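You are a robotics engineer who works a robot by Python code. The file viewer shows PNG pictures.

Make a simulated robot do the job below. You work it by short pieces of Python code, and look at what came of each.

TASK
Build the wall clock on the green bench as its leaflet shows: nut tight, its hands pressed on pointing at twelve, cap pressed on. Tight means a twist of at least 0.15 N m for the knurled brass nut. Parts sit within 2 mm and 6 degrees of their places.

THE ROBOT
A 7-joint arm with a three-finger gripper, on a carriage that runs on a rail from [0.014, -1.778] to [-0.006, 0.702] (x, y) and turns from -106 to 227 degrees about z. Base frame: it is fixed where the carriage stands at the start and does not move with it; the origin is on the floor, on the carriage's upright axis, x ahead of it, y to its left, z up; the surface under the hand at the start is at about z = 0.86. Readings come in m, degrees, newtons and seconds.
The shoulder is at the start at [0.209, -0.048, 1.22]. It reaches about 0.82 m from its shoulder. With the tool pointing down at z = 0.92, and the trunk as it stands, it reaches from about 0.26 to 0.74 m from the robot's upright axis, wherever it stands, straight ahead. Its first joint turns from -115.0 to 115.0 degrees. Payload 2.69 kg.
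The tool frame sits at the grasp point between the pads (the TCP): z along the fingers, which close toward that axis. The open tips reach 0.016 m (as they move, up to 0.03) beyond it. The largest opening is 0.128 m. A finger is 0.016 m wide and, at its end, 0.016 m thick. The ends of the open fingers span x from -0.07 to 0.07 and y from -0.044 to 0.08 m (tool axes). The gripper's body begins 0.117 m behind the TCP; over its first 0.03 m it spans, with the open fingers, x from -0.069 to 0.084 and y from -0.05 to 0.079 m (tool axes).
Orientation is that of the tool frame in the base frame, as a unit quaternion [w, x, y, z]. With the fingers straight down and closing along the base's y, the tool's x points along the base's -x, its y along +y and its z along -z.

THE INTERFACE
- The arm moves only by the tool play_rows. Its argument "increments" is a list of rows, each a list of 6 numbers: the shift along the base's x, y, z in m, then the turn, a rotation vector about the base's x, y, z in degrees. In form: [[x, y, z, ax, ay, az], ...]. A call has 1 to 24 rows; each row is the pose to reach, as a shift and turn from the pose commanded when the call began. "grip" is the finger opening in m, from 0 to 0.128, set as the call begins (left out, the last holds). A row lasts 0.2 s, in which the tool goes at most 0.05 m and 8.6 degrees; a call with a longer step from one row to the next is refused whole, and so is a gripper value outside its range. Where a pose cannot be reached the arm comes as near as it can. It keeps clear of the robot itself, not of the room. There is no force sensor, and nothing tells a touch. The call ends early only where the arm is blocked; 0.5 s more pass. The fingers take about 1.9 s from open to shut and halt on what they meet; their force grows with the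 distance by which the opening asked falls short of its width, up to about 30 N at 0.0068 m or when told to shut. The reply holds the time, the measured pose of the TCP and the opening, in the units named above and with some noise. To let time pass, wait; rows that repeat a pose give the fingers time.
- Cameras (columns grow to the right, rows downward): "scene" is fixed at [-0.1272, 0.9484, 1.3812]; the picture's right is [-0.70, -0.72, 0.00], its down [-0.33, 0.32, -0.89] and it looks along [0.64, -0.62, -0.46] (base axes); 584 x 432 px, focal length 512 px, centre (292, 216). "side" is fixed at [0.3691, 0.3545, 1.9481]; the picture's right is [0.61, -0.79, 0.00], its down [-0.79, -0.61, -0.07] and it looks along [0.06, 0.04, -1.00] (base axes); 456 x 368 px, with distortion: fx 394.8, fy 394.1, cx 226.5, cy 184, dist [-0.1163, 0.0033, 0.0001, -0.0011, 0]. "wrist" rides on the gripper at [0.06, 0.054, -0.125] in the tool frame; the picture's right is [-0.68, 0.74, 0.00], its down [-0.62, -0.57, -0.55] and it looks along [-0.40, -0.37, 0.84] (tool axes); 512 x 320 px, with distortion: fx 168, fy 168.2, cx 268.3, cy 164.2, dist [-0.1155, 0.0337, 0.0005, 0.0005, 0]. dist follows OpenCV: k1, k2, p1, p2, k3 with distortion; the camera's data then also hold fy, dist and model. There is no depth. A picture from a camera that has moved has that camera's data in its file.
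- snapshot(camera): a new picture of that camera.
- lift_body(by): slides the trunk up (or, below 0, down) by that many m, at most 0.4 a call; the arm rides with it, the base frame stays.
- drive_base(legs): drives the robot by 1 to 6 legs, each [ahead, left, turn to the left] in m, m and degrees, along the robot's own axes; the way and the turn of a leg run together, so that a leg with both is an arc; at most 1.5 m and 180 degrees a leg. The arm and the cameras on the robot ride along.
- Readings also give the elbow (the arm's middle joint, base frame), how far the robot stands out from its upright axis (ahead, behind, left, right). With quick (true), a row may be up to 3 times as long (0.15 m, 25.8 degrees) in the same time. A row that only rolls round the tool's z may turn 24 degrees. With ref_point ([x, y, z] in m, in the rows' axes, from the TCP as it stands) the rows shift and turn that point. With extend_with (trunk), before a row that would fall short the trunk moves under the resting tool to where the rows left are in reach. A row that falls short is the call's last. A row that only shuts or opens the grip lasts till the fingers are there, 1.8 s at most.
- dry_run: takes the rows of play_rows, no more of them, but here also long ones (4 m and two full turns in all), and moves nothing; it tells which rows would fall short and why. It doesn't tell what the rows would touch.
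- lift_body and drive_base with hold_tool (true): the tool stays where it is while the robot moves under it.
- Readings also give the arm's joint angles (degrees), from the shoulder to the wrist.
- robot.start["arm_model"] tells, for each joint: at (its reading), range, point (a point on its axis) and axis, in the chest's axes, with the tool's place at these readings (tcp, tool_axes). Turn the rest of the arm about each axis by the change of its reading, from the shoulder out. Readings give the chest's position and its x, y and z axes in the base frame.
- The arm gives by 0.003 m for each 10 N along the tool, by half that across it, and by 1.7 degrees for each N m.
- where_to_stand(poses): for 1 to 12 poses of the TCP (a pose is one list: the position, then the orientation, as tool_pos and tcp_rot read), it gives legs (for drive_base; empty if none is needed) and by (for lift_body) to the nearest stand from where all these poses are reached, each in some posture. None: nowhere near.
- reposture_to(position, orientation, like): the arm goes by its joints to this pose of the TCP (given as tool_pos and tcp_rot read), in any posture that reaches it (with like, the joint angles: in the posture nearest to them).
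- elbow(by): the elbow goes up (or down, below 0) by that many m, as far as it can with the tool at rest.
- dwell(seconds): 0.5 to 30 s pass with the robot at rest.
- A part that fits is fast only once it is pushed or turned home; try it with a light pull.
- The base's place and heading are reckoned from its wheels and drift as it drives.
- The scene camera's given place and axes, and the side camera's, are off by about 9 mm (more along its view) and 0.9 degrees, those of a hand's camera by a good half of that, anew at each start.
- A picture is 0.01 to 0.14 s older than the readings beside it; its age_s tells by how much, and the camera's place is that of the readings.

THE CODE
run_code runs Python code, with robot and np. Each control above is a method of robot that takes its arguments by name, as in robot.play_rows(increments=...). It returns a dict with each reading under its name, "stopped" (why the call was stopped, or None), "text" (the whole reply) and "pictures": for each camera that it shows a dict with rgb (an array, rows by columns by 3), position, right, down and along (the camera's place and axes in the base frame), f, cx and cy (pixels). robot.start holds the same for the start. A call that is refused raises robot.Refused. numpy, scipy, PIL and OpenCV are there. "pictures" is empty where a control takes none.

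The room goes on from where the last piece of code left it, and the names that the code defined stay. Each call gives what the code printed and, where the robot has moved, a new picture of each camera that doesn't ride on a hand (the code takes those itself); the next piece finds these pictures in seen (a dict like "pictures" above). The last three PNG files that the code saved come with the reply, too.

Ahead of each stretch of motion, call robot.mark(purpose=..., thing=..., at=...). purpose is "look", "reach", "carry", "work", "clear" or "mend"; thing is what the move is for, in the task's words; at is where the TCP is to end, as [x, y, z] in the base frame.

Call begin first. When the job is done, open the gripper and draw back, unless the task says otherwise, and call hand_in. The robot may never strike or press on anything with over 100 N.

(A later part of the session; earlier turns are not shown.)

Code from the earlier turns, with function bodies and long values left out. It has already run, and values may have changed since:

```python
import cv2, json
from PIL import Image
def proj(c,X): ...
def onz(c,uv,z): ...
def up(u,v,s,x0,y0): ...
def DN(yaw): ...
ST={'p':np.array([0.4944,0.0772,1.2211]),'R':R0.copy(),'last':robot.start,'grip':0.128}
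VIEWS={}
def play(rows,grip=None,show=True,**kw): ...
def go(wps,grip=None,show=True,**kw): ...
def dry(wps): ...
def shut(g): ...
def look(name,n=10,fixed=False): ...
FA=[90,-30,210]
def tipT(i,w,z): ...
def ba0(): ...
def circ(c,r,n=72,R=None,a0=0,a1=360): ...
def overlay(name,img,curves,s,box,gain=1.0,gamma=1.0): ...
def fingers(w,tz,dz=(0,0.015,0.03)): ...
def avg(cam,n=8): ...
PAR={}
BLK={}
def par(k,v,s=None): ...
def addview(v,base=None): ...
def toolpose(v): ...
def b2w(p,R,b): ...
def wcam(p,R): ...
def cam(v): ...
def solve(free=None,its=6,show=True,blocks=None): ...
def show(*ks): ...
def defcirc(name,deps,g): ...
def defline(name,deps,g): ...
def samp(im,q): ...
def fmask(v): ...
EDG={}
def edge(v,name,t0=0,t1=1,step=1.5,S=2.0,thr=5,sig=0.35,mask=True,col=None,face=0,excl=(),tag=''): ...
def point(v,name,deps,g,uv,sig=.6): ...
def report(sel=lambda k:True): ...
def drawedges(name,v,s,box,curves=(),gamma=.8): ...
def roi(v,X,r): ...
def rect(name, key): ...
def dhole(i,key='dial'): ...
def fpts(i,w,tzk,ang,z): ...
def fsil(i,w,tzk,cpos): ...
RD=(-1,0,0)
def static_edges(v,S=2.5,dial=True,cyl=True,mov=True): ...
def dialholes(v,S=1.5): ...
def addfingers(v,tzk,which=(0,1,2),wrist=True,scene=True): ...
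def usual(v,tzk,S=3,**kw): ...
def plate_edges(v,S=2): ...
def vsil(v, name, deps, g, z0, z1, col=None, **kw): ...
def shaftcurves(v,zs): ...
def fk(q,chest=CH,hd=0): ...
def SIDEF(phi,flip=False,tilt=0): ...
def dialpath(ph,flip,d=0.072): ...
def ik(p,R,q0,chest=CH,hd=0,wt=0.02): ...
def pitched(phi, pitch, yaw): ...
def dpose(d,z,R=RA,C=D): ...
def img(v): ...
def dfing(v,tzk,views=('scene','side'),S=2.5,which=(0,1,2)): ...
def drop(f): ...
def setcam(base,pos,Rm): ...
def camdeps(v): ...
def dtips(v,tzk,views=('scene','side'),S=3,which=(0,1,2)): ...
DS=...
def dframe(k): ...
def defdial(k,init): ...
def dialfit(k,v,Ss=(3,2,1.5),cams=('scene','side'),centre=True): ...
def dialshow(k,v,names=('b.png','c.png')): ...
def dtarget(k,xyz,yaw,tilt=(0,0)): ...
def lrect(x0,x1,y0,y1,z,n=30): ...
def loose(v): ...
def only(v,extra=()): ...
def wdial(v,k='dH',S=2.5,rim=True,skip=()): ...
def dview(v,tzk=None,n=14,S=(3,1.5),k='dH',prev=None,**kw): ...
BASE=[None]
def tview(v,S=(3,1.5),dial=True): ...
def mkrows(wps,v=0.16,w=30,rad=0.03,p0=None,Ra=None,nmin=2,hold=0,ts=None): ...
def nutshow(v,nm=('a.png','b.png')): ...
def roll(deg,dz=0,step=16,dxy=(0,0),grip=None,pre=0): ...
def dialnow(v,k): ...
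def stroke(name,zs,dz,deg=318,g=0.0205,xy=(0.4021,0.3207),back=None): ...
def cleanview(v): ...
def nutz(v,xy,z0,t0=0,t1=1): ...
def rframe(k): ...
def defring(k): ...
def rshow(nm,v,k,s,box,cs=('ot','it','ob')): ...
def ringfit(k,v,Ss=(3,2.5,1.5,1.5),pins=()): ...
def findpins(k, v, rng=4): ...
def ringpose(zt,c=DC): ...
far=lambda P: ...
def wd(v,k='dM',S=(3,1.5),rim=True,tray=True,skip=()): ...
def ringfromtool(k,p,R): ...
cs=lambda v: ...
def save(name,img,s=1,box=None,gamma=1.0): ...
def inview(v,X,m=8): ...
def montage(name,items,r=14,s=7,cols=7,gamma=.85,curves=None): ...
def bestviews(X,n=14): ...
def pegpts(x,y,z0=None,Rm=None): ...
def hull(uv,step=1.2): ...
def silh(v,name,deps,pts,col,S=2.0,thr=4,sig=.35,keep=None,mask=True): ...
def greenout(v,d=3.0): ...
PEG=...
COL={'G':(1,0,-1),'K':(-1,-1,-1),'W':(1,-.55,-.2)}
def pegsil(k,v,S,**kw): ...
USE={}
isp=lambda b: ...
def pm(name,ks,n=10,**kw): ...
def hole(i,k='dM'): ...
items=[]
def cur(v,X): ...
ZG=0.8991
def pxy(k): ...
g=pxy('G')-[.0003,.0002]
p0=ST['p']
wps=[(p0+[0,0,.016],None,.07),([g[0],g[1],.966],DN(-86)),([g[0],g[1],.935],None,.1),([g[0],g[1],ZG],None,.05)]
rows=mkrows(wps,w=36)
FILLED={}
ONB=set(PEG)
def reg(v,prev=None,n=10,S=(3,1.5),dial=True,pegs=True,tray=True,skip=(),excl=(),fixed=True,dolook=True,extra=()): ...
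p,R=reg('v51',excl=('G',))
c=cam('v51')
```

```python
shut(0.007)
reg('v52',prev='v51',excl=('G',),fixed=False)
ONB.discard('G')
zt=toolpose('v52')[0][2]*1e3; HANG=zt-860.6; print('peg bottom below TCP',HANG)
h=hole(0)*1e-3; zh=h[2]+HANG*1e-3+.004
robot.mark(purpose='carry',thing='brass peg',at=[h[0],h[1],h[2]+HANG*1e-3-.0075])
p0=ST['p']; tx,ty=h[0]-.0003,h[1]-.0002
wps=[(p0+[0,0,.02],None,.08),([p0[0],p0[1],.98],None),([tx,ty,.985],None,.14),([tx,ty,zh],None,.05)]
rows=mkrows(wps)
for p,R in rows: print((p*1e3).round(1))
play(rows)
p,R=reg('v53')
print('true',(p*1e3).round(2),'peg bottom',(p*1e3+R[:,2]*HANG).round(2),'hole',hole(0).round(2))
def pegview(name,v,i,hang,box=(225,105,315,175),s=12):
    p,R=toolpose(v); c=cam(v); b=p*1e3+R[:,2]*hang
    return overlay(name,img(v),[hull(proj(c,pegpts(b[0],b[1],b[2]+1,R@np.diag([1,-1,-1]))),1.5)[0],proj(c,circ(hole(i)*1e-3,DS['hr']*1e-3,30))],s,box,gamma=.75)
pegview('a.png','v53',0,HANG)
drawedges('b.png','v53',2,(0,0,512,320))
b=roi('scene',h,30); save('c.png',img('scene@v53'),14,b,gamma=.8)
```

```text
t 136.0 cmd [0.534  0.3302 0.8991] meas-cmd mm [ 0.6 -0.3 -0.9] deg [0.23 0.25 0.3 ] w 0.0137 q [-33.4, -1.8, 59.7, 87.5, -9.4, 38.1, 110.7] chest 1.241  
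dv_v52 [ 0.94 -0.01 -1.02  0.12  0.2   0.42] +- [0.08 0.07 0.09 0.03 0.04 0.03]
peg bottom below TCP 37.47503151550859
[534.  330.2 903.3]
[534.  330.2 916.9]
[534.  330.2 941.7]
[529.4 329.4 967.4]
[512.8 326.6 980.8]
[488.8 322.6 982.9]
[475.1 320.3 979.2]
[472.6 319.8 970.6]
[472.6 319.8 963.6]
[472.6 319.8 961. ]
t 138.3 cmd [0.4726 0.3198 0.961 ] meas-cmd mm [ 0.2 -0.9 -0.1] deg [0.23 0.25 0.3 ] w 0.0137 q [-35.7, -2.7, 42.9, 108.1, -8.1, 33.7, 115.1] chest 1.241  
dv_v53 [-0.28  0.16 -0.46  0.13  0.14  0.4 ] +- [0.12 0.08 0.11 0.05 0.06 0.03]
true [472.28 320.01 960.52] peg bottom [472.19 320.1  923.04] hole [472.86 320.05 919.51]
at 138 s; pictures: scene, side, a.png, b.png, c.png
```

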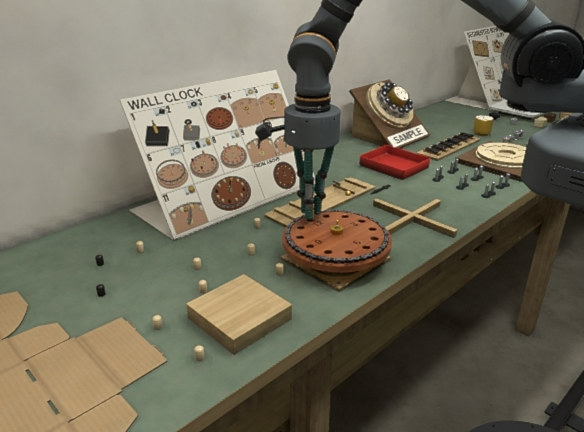

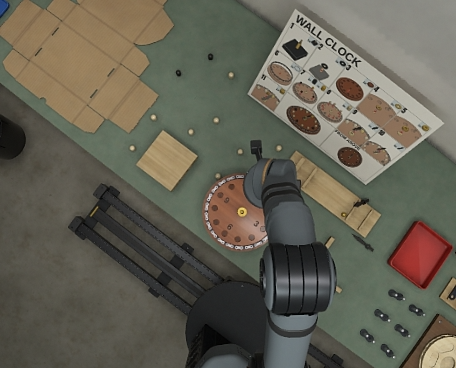

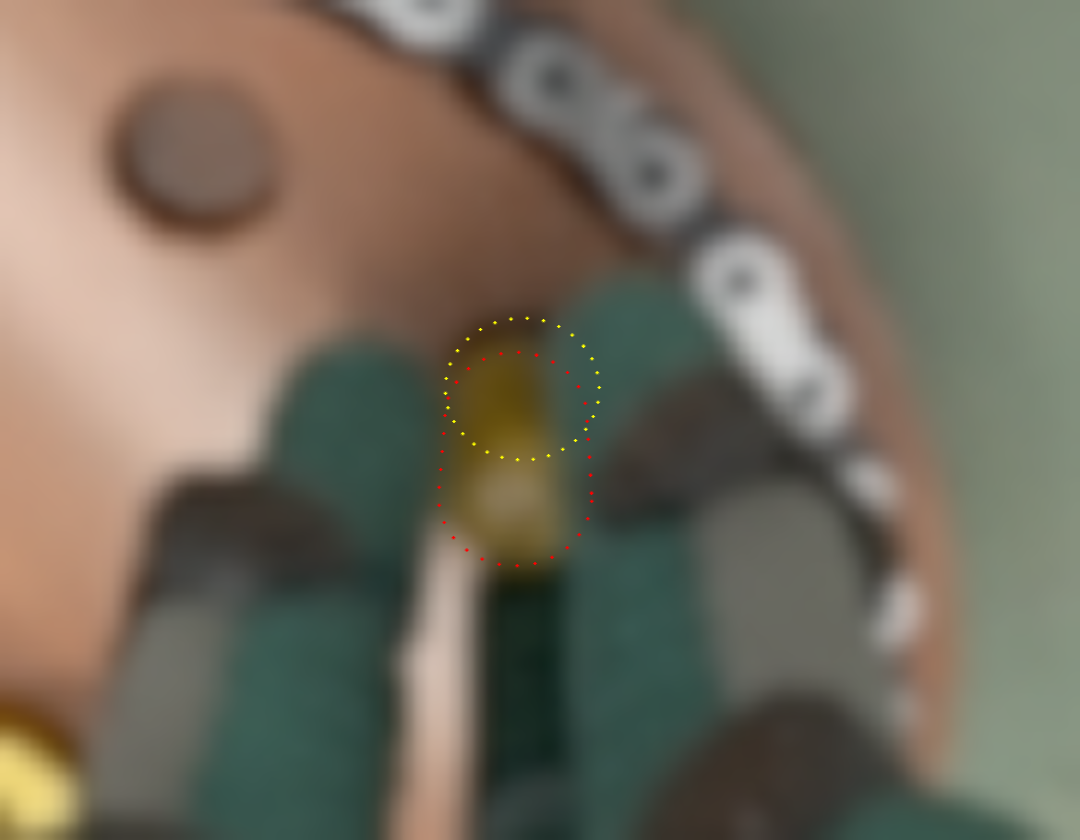

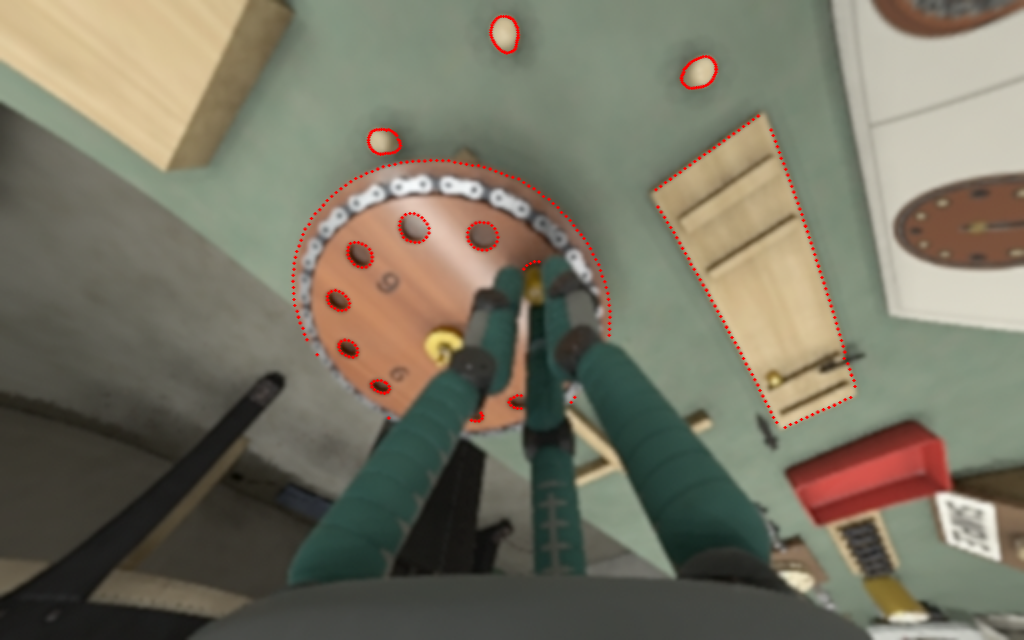

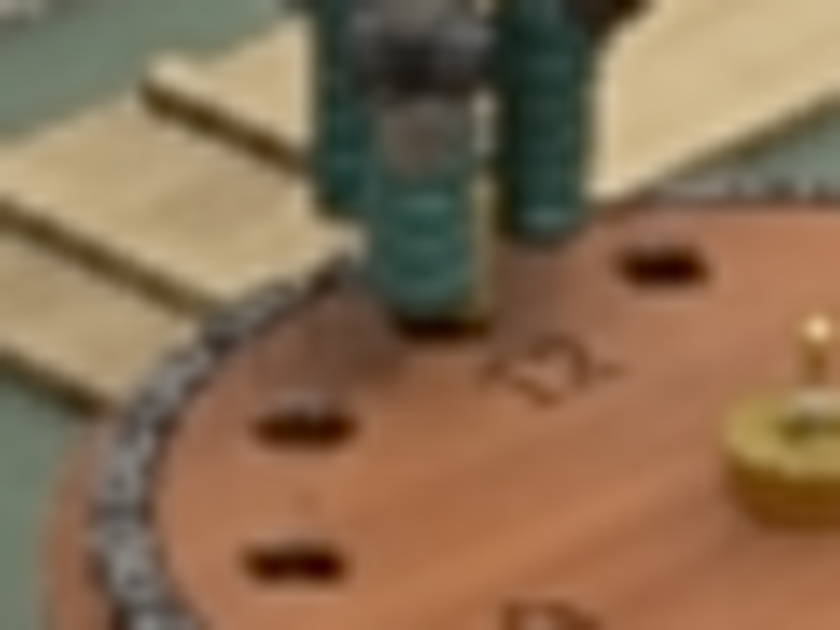

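```python
p0=ST['p'].copy(); d=np.array([.00055,-.00005,0])
go([(p0+d+[0,0,-.002],None),(p0+d+[0,0,-.007],None)],v=.015)
p,R=reg('v54',prev='v53')
print('true',(p*1e3).round(2),'peg bottom',(p*1e3+R[:,2]*HANG).round(2),'hole',hole(0).round(2))
pegview('a.png','v54',0,HANG)
b=roi('scene',h,30); save('c.png',img('scene@v54'),14,b,gamma=.8)
```

```text
t 139.4 cmd [0.4731 0.3198 0.954 ] meas-cmd mm [-0.6 -0.1 -0.8] deg [0.23 0.25 0.3 ] w 0.0137 q [-35.7, -2.6, 44.0, 107.9, -7.8, 32.6, 115.3] chest 1.2409  
dv_v54 [-0.3  -0.31 -0.28  0.17  0.08  0.41] +- [0.11 0.08 0.1  0.05 0.06 0.02]
true [472.81 319.49 953.71] peg bottom [472.75 319.6  916.23] hole [472.86 320.05 919.51]
at 139 s; pictures: scene, side, a.png, c.png
```

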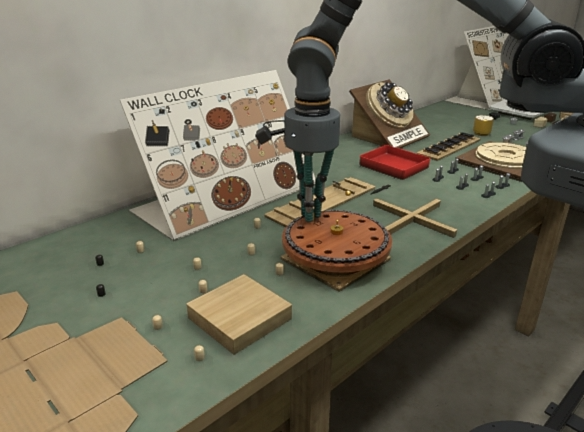

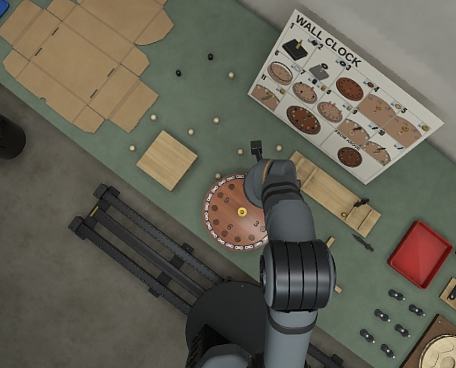

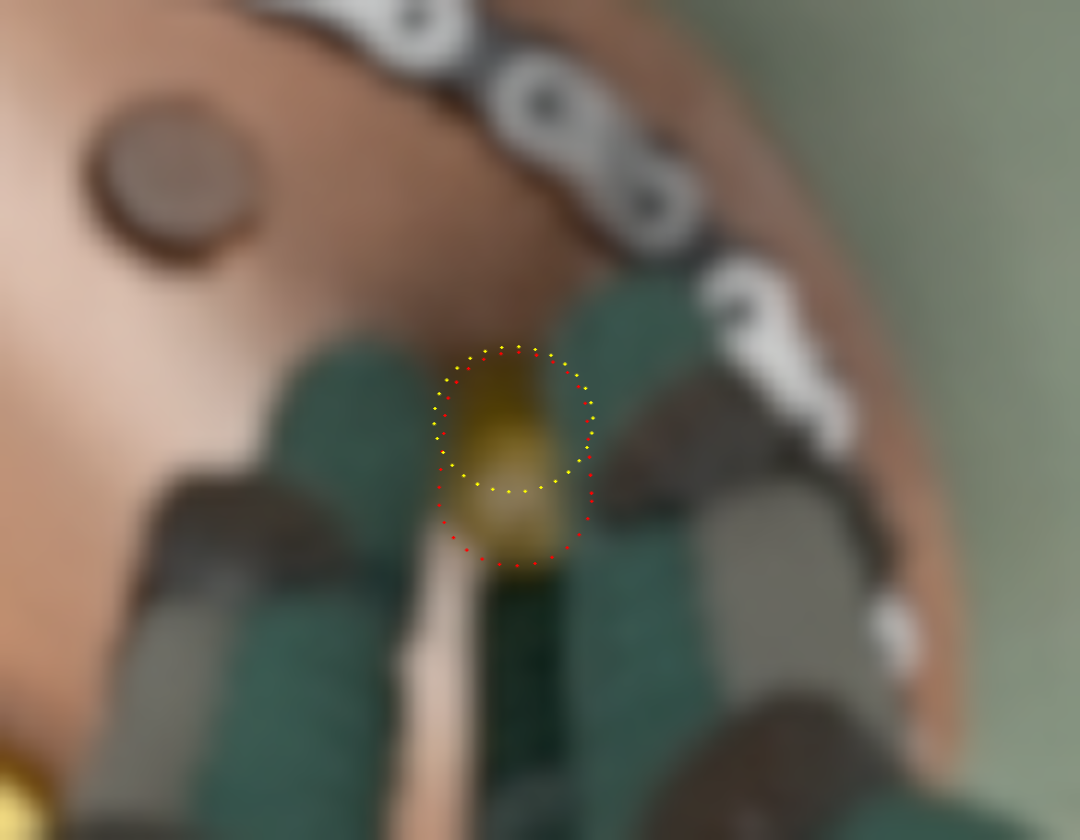

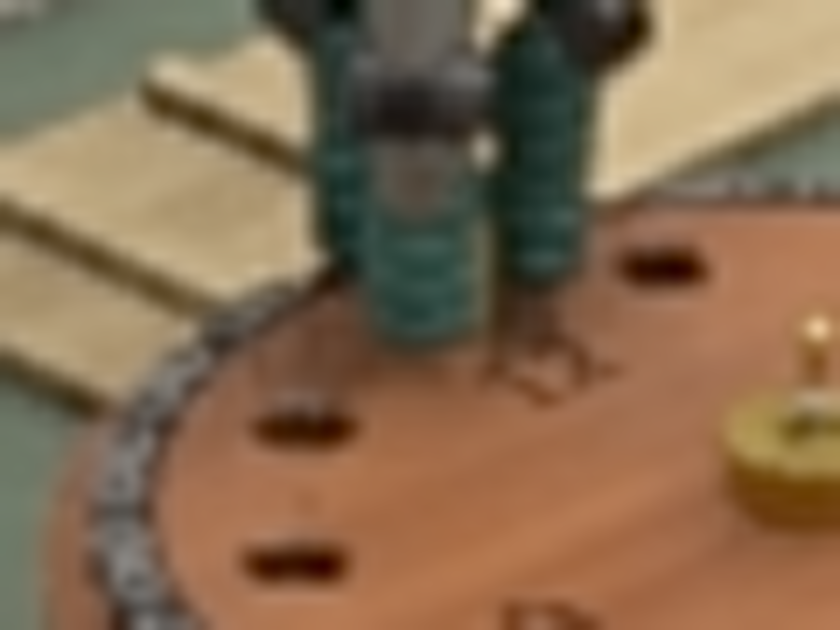

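```python
robot.mark(purpose='work',thing='brass peg',at=[h[0],h[1],float(ST['p'][2]-.0053)])
go([(ST['p']+[0,.0002,-.0053],None)],v=.015)
p,R=reg('v55',prev='v54')
print('true',(p*1e3).round(2),'peg bottom',(p*1e3+R[:,2]*HANG).round(2),'hole',hole(0).round(2))
pegview('a.png','v55',0,HANG)
b=roi('scene',h,30); save('c.png',img('scene@v55'),14,b,gamma=.8)
```

```text
t 140.4 cmd [0.4731 0.32   0.9487] meas-cmd mm [ 0.8 -1.6  1.1] deg [0.16 0.17 0.3 ] w 0.0137 q [-35.8, -2.6, 44.7, 107.9, -7.7, 31.7, 115.6] chest 1.2414  
dv_v55 [-0.32 -0.51  1.31  0.19  0.02  0.42] +- [0.11 0.07 0.1  0.04 0.06 0.02]
true [472.78 319.49 949.99] peg bottom [472.77 319.62 912.52] hole [472.86 320.05 919.51]
at 140 s; pictures: scene, side, a.png, c.png
```

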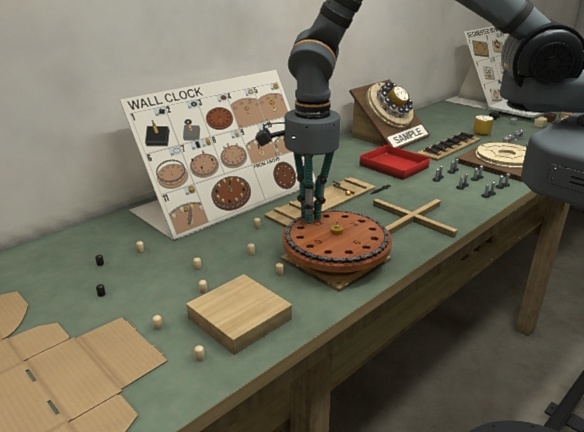

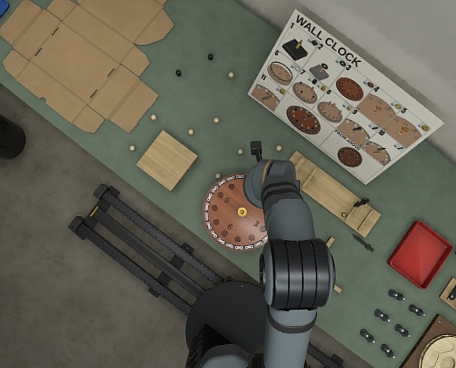

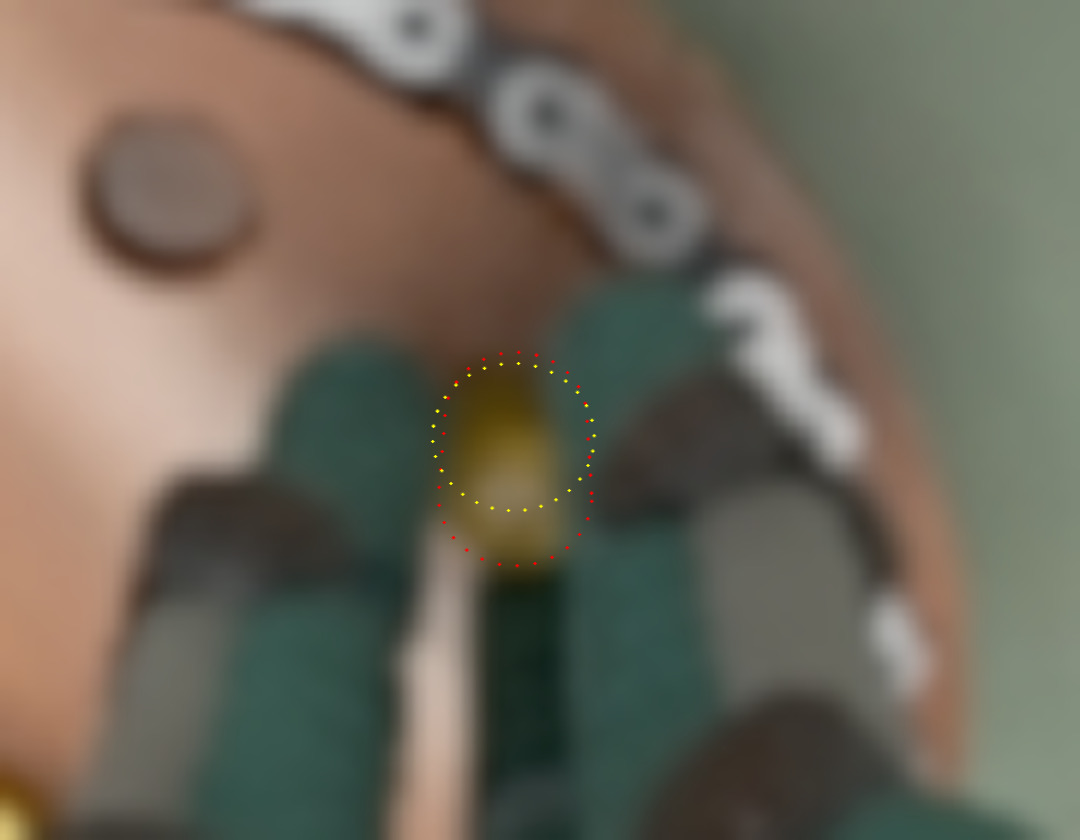

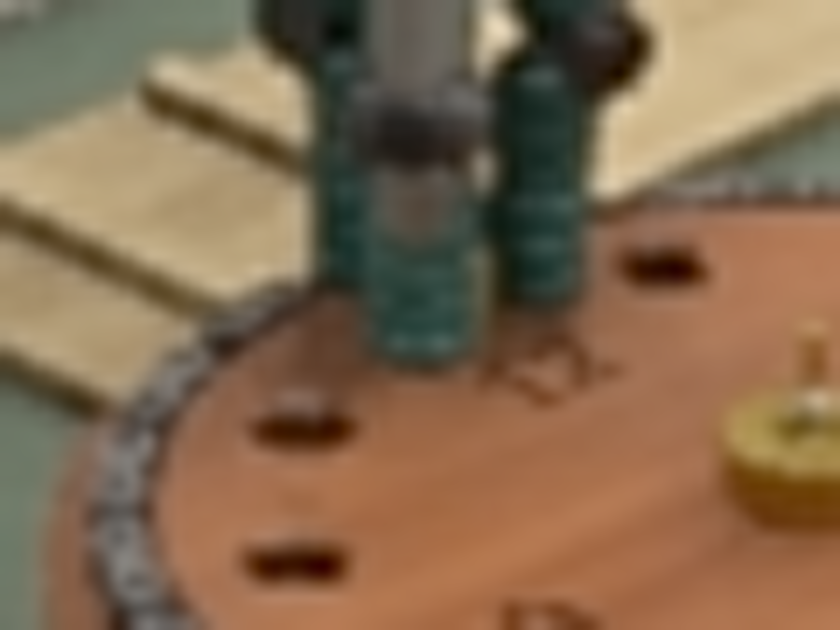

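```python
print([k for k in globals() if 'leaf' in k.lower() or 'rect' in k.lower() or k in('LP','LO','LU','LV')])
show('Pleaf','Pleaf2')
import glob,os
print(sorted(glob.glob('*.png'),key=os.path.getmtime))
sc=np.mean([np.asarray(VIEWS[v]['scene']['rgb'] if isinstance(VIEWS[v]['scene'],dict) else VIEWS[v]['scene'],np.float32) for v in ('v9','v10','v11','v12','v13','v14','v15','v16','v17','v18','v45','v47')],0)
save('a.png',sc,7,(120,65,320,240))
```

```text
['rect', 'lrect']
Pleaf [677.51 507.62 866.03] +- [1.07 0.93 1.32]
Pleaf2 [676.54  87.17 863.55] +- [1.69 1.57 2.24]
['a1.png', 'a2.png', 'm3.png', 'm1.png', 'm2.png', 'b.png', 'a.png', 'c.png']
at 140 s; pictures: a.png
```

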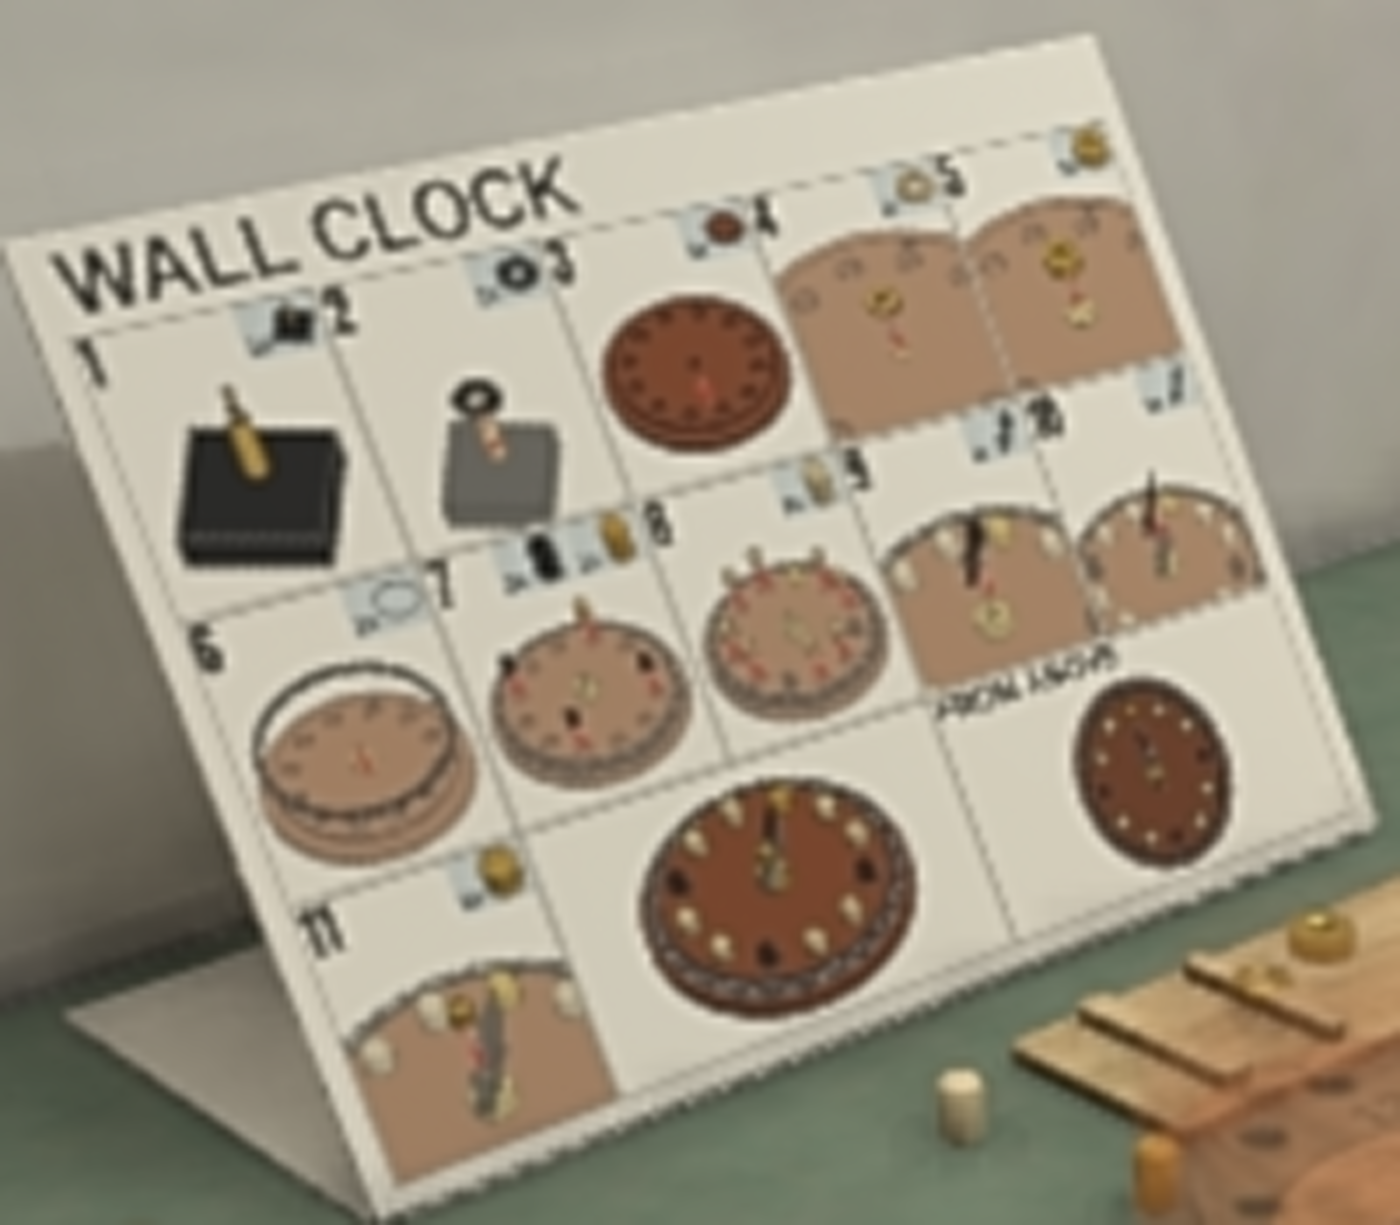

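```python
print(FA, PAR['fing'], PAR['fe'])
def yawof(R): return np.degrees(np.arctan2(R[1,1],R[0,1]))-90
def fgrid(v,w,tz):
    p,R=toolpose(v); out=[]
    for i in range(3):
        a=np.radians(FA[i]); er=np.array([np.cos(a),np.sin(a),0]); rf=w/2+.008
        out.append(np.array([p+R@(er*(rf+dr)+[0,0,tz-uu]) for uu in np.arange(0,.091,.01) for dr in (.008,.016)]))
    return out
T=[]
for v,w,tz in (('v55',.0137,.0281),('v40',.0233,.029),('v43',.0233,.029),('v37b',.0235,.029),('v42',.0234,.029),('v41b',.0234,.029),('v39b',.0232,.029),('v31',.0233,.029)):
    p,R=toolpose(v); c=cam('scene'); u0=proj(c,p+[0,0,.015])[0]; box=(int(u0[0])-22,int(u0[1])-32,int(u0[0])+22,int(u0[1])+32)
    t=overlay(None,img('scene@'+v),[proj(c,g) for g in fgrid(v,w,tz)],8,box,gamma=.7); cv2.putText(t,v+' %d'%yawof(R),(3,14),0,.5,(255,255,255),1); T.append(t)
Image.fromarray(np.vstack([np.hstack(T[:4]),np.hstack(T[4:])])).save('m1.png')
c=cam('v51'); overlay('m2.png',img('v51'),[proj(c,g) for g in fgrid('v51',.0228,.029)],9,(205,110,335,225),gamma=.65)
```

```text
[90, -30, 210] [ 7.9488  7.5145  7.4077  1.4022 -0.0035] [0.4022]
at 140 s; pictures: m1.png, m2.png
```

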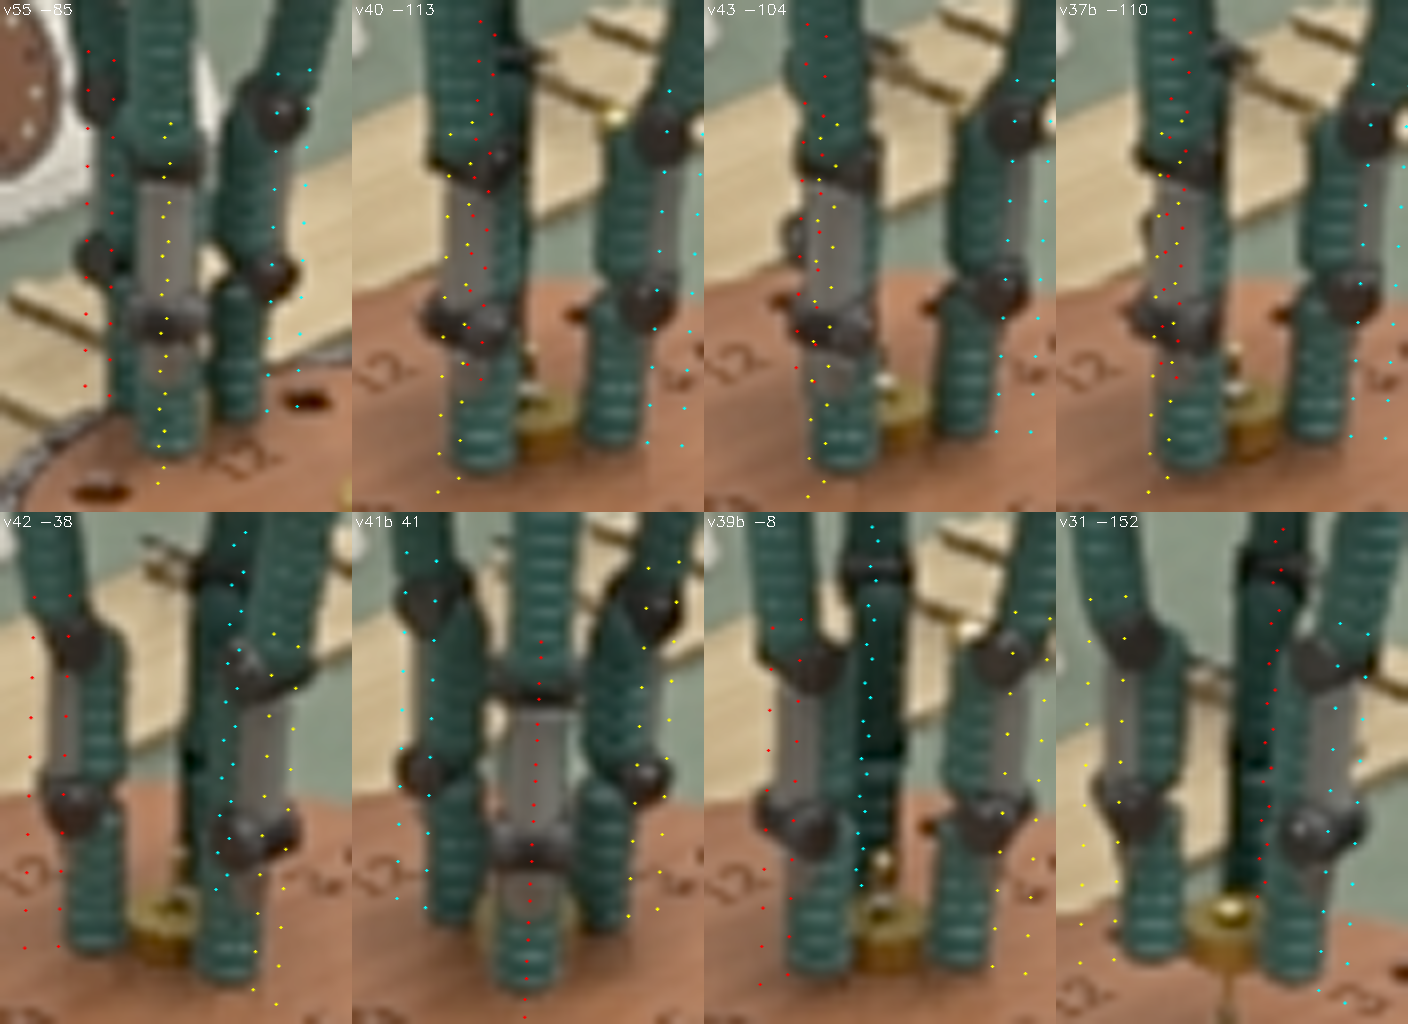

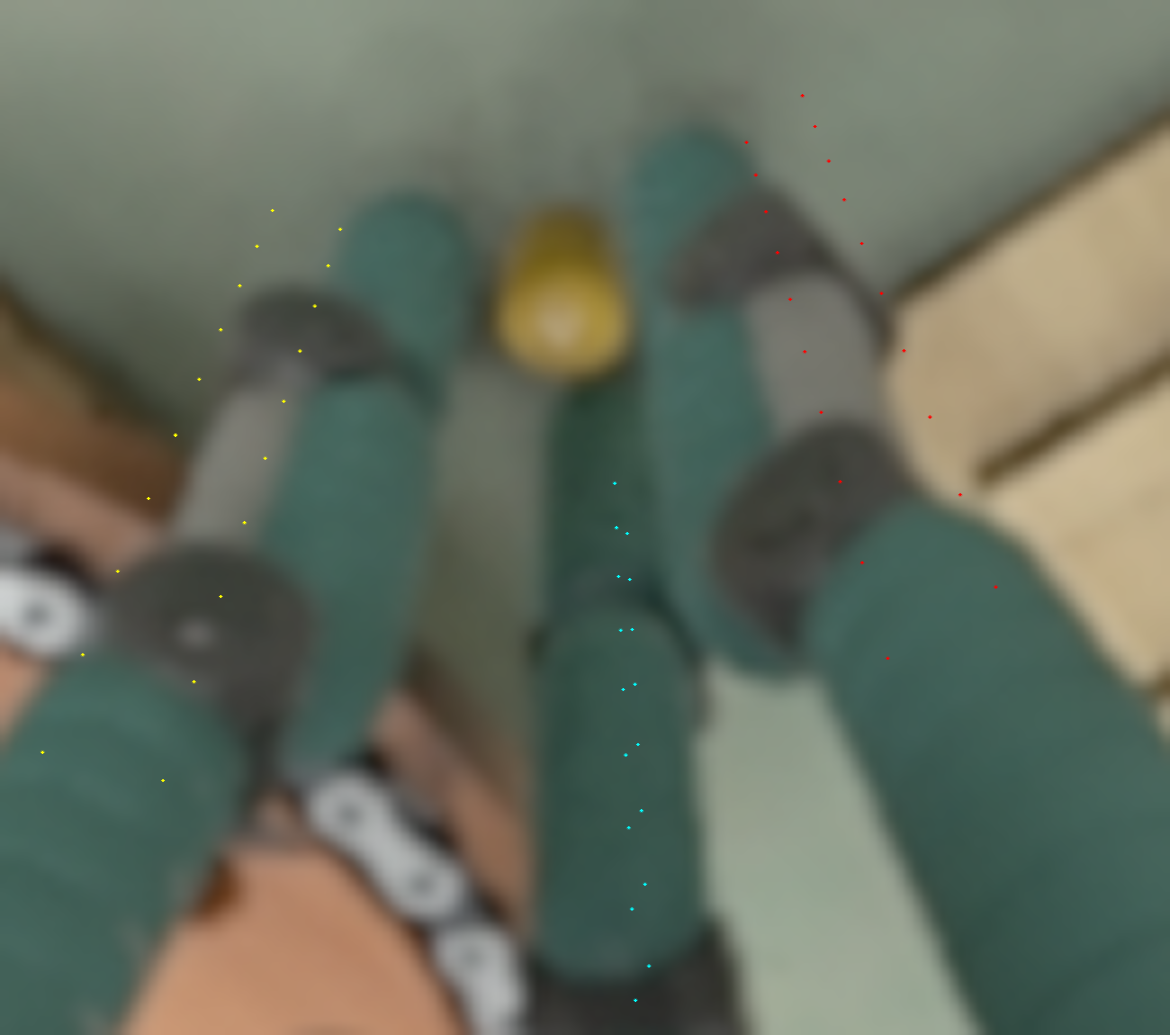

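```python
def tipz(w): return np.interp(w,[0,.014,.020,.030,.046,.08,.128],[.026,.0282,.0288,.0296,.0296,.026,.016])
def fmodel(w):
    out=[]; tz=tipz(w); rf=w/2+.008
    for i in range(3):
        a=np.radians(FA[i]); er=np.array([np.cos(a),np.sin(a),0]); et=np.array([-np.sin(a),np.cos(a),0]); L=[]
        b=np.linspace(0,2*np.pi,24,endpoint=False)
        for uu in np.arange(0,80,2.): L+= [(8*np.cos(t),8*np.sin(t),uu) for t in b]
        for uu in np.arange(20,80,2.): L+=[(11+(uu-20)*.05,s,uu) for s in (-6.3,0,6.3)]
        for s in (-9.8,0,9.8): L+=[(7.5+6.8*np.cos(t),s,39.5+6.8*np.sin(t)) for t in b]+[(10+8.5*np.cos(t),s*1.1,81+8.5*np.sin(t)) for t in b]
        L=np.array(L)*1e-3
        out.append(er*(rf+L[:,:1])+et*L[:,1:2]+np.array([0,0,1])*(tz-L[:,2:]))
    return out
def cyld(P,c,r,z0,z1):
    dr=np.hypot(P[:,0]-c[0],P[:,1]-c[1])-r; dz=np.maximum(z0-P[:,2],P[:,2]-z1)
    return np.where((dr>0)&(dz>0),np.hypot(dr,dz),np.maximum(dr,dz))
def clear(p,R,w,pegs=()):
    P=(np.vstack(fmodel(w))@R.T+p)*1e3; d=PAR['dM']
    o=dict(dial=min(cyld(P,d,102.9,900.3,912.4).min(),cyld(P,d,97.6,912,919.8).min()),bench=P[:,2].min()-860.7)
    for k,xy in pegs: o[k]=cyld(P,xy,7.3,860,880.3).min()
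    return {k:round(float(x),1) for k,x in o.items()}
K=PAR['pK3']; azo=np.degrees(np.arctan2(*(K-PAR['dM'][:2])[::-1])); eo=np.r_[np.cos(np.radians(azo)),np.sin(np.radians(azo)),0]
YK=azo-330+360; print(azo,YK)
def pinchpose(K,th,dl,zt,wc=.0183):
    R=pitched(azo+180,th,YK)
    if R[:,2]@eo>0: R=pitched(azo,th,YK)
    mid=np.r_[K*1e-3,zt]+eo*dl
    T=[tipT(i,wc,tipz(wc)) for i in range(3)]; o=np.argsort([(R@t)@eo for t in T])[:2]
    return mid-R@((T[o[0]]+T[o[1]])/2),R
for th in (15,17,19,21):
    for dl in (.001,.002):
        p,R=pinchpose(K,th,dl,.8735); print(th,dl,(p*1e3).round(1),R[:,2].round(2),clear(p,R,.025,[('K',K)]),clear(p,R,.0183,[('K',K)]))
print(PAR['Pcross'])
c=cam('side'); b=roi('side',[.42,.16,.87],45)
G=[proj(c,np.array([[x,y,.877] for x in np.arange(.37,.47,.01)])) for y in (.15,.16,.17,.18,.19,.20)]
for v in ('v9','v13'): overlay('s_%s.png'%v,img('side@'+v),G,10,b,gamma=.8)
c=cam('v25'); overlay('b.png',img('v25'),[proj(c,np.array([[x,y,.877] for x in np.arange(.37,.47,.01)])) for y in (.15,.16,.17,.18,.19,.20)]+[hull(proj(c,pegpts(*K)))[0]],6,roi('v25',[.42,.18,.87],80),gamma=.8)
```

```text
-78.38426960143902 -48.38426960143903
15 0.001 [426.7 200.8 898.9] [-0.05  0.25 -0.97] {'dial': 0.1, 'bench': 2.7, 'K': 2.5} {'dial': 1.3, 'bench': 4.1, 'K': -0.4}
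15 0.002 [426.9 199.8 898.9] [-0.05  0.25 -0.97] {'dial': 1.1, 'bench': 2.7, 'K': 2.5} {'dial': 2.2, 'bench': 4.1, 'K': -0.2}
17 0.001 [426.9 199.9 898.4] [-0.06  0.29 -0.96] {'dial': 1.4, 'bench': 1.4, 'K': 2.5} {'dial': 2.5, 'bench': 2.9, 'K': -0.4}
17 0.002 [427.1 198.9 898.4] [-0.06  0.29 -0.96] {'dial': 2.4, 'bench': 1.4, 'K': 2.5} {'dial': 3.5, 'bench': 2.9, 'K': -0.2}
19 0.001 [427.1 199.1 897.8] [-0.07  0.32 -0.95] {'dial': 2.7, 'bench': 0.2, 'K': 2.5} {'dial': 3.8, 'bench': 1.8, 'K': -0.4}
19 0.002 [427.3 198.1 897.8] [-0.07  0.32 -0.95] {'dial': 3.7, 'bench': 0.2, 'K': 2.5} {'dial': 4.8, 'bench': 1.8, 'K': -0.2}
21 0.001 [427.2 198.2 897.2] [-0.07  0.35 -0.93] {'dial': 3.7, 'bench': -1.0, 'K': 2.5} {'dial': 4.7, 'bench': 0.7, 'K': -0.4}
21 0.002 [427.4 197.3 897.2] [-0.07  0.35 -0.93] {'dial': 4.6, 'bench': -1.0, 'K': 2.5} {'dial': 5.6, 'bench': 0.7, 'K': -0.2}
[393.5743  77.2665 877.517 ]
at 140 s; pictures: s_v9.png, s_v13.png, b.png
```

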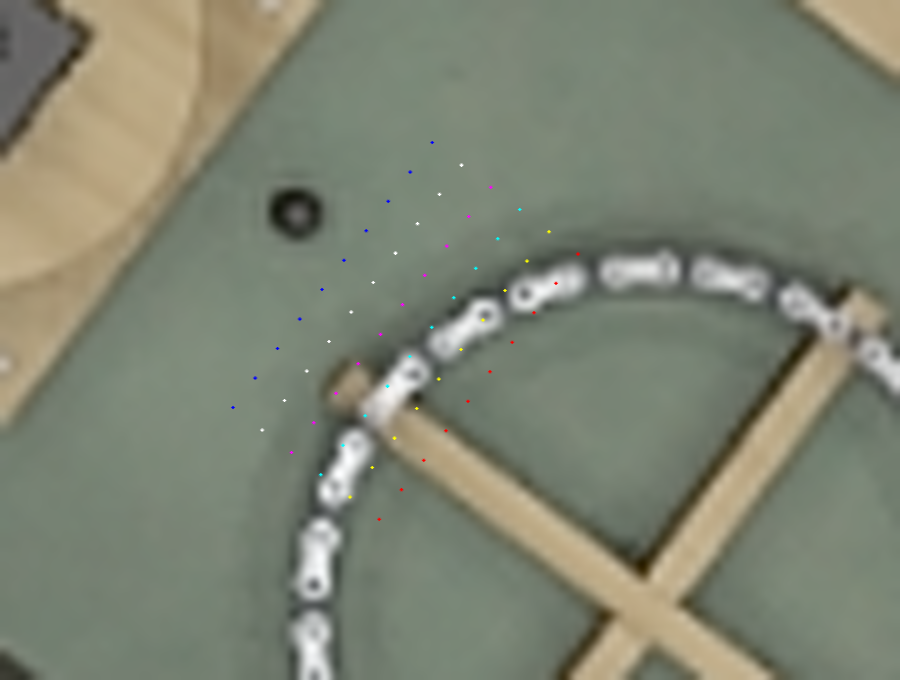

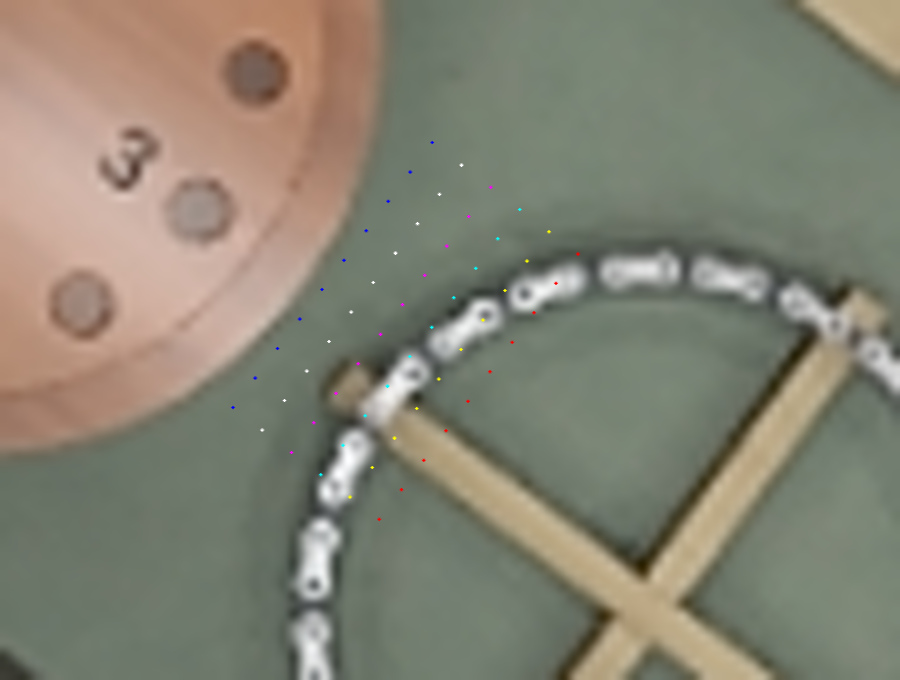

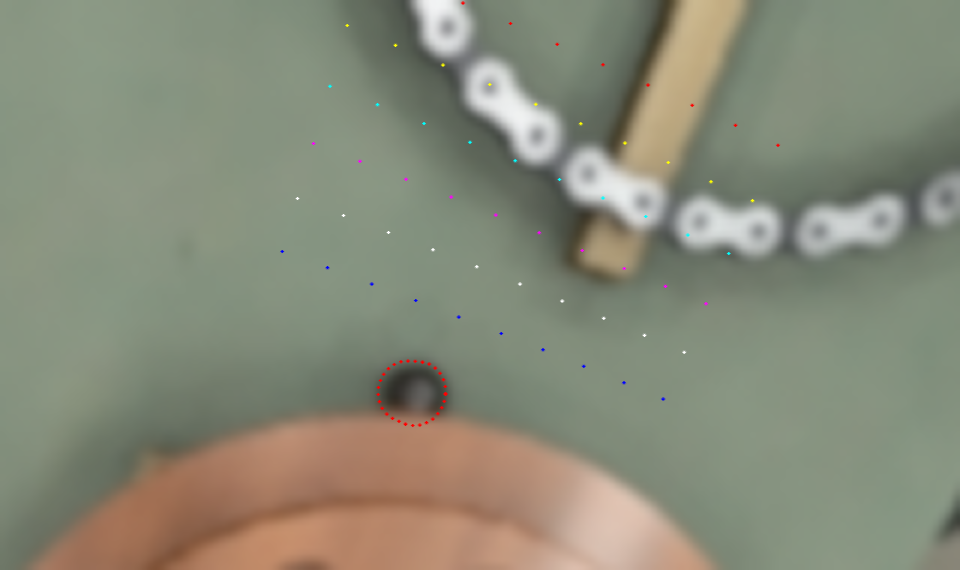

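```python
def release(thing,g=0.023,dz=.0015):
    robot.mark(purpose='clear',thing=thing,at=[float(x) for x in ST['p']+[0,0,dz]])
    play([(ST['p']+[0,0,dz],ST['R'])]*2,grip=g)
release('brass peg',0.024); FILLED[0]='G'
pK,RK=pinchpose(K,17.5,.002,.8735); ax=RK[:,2]
pre=pK-ax*.014
robot.mark(purpose='reach',thing='black peg',at=[float(x) for x in pK])
p0=ST['p']; far=pK-ax*.075+eo*.004
wps=[(p0+[0,0,.024],None,.08),([far[0],far[1],.977],RK),(pK-ax*.045+eo*.003,None,.12),(pre+eo*.001,None,.05)]
rows=mkrows(wps,w=34)
for p,R in rows:
    P=(np.vstack(fmodel(.024))@R.T+p)*1e3
    print((p*1e3).round(1),clear(p,R,.024,[('K',K)]),'gold',cyld(P,hole(0),7.3,912,932.5).min().round(1))
print(dry([(w[0],w[1]) for w in wps]+[(pK,RK)]))
play(rows)
p,R=reg('v56',excl=())
print('true',(p*1e3).round(2),clear(p,R,.024,[('K',K)]),clear(p+ax*.014,R,.024,[('K',K)]))
c=cam('v56')
overlay('a.png',img('v56'),[hull(proj(c,pegpts(*K)),2)[0]],7,(200,80,340,210),gamma=.7)
drawedges('b.png','v56',2,(0,0,512,320))
b=roi('scene',[.43,.27,.92],40); save('c.png',img('scene@v56'),12,b,gamma=.8)
```

```text
t 141.1 cmd [0.4731 0.32   0.9502] meas-cmd mm [ 0.7 -1.5 -0.5] deg [0.08 0.08 0.3 ] w 0.0239 q [-35.8, -2.5, 44.5, 108.1, -7.8, 31.7, 115.8] chest 1.2412  
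[473.1 320.  954.2] {'dial': 5.3, 'bench': 64.4, 'K': 90.8} gold 4.5
[472.7 318.6 963.9] {'dial': 15.0, 'bench': 74.1, 'K': 94.9} gold 4.4
[469.9 308.3 972.4] {'dial': 22.8, 'bench': 81.9, 'K': 92.1} gold 11.1
[464.3 288.2 974.8] {'dial': 24.1, 'bench': 83.2, 'K': 80.4} gold 18.4
[458.  265.1 975.2] {'dial': 23.3, 'bench': 82.4, 'K': 69.3} gold 34.1
[451.6 242.  975.7] {'dial': 24.4, 'bench': 81.7, 'K': 64.0} gold 53.0
[445.2 218.9 976.1] {'dial': 28.6, 'bench': 81.1, 'K': 64.0} gold 73.3
[438.9 196.  976.5] {'dial': 33.8, 'bench': 80.5, 'K': 68.3} gold 94.1
[434.  181.1 970.6] {'dial': 35.0, 'bench': 73.9, 'K': 66.3} gold 107.1
[431.3 178.7 955.7] {'dial': 26.8, 'bench': 58.8, 'K': 52.9} gold 108.3
[430.3 183.4 939.6] {'dial': 14.0, 'bench': 42.7, 'K': 36.3} gold 103.9
[429.5 187.1 928.9] {'dial': 9.4, 'bench': 32.1, 'K': 25.2} gold 100.7
[428.8 190.4 920.1] {'dial': 6.6, 'bench': 23.2, 'K': 16.1} gold 98.4
[428.4 192.7 913.9] {'dial': 6.2, 'bench': 17.0, 'K': 9.8} gold 96.3
[428.2 193.6 911.6] {'dial': 6.0, 'bench': 14.7, 'K': 7.5} gold 95.5
every row is in reach
t 144.6 cmd [0.4282 0.1936 0.9116] meas-cmd mm [ 0.2 -1.  -0.1] deg [ 0.13 -0.2   0.1 ] w 0.0239 q [18.7, -52.8, 47.7, 128.7, 96.2, 19.2, -23.0] chest 1.2417  
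dv_v56 [-0.28  0.31 -0.47 -0.05  0.05  0.16] +- [0.08 0.05 0.09 0.05 0.04 0.03]
true [427.9  193.92 911.1 ] {'dial': 5.8, 'bench': 14.2, 'K': 6.8} {'dial': 3.4, 'bench': 0.9, 'K': 1.8}
at 145 s; pictures: scene, side, a.png, b.png, c.png
```

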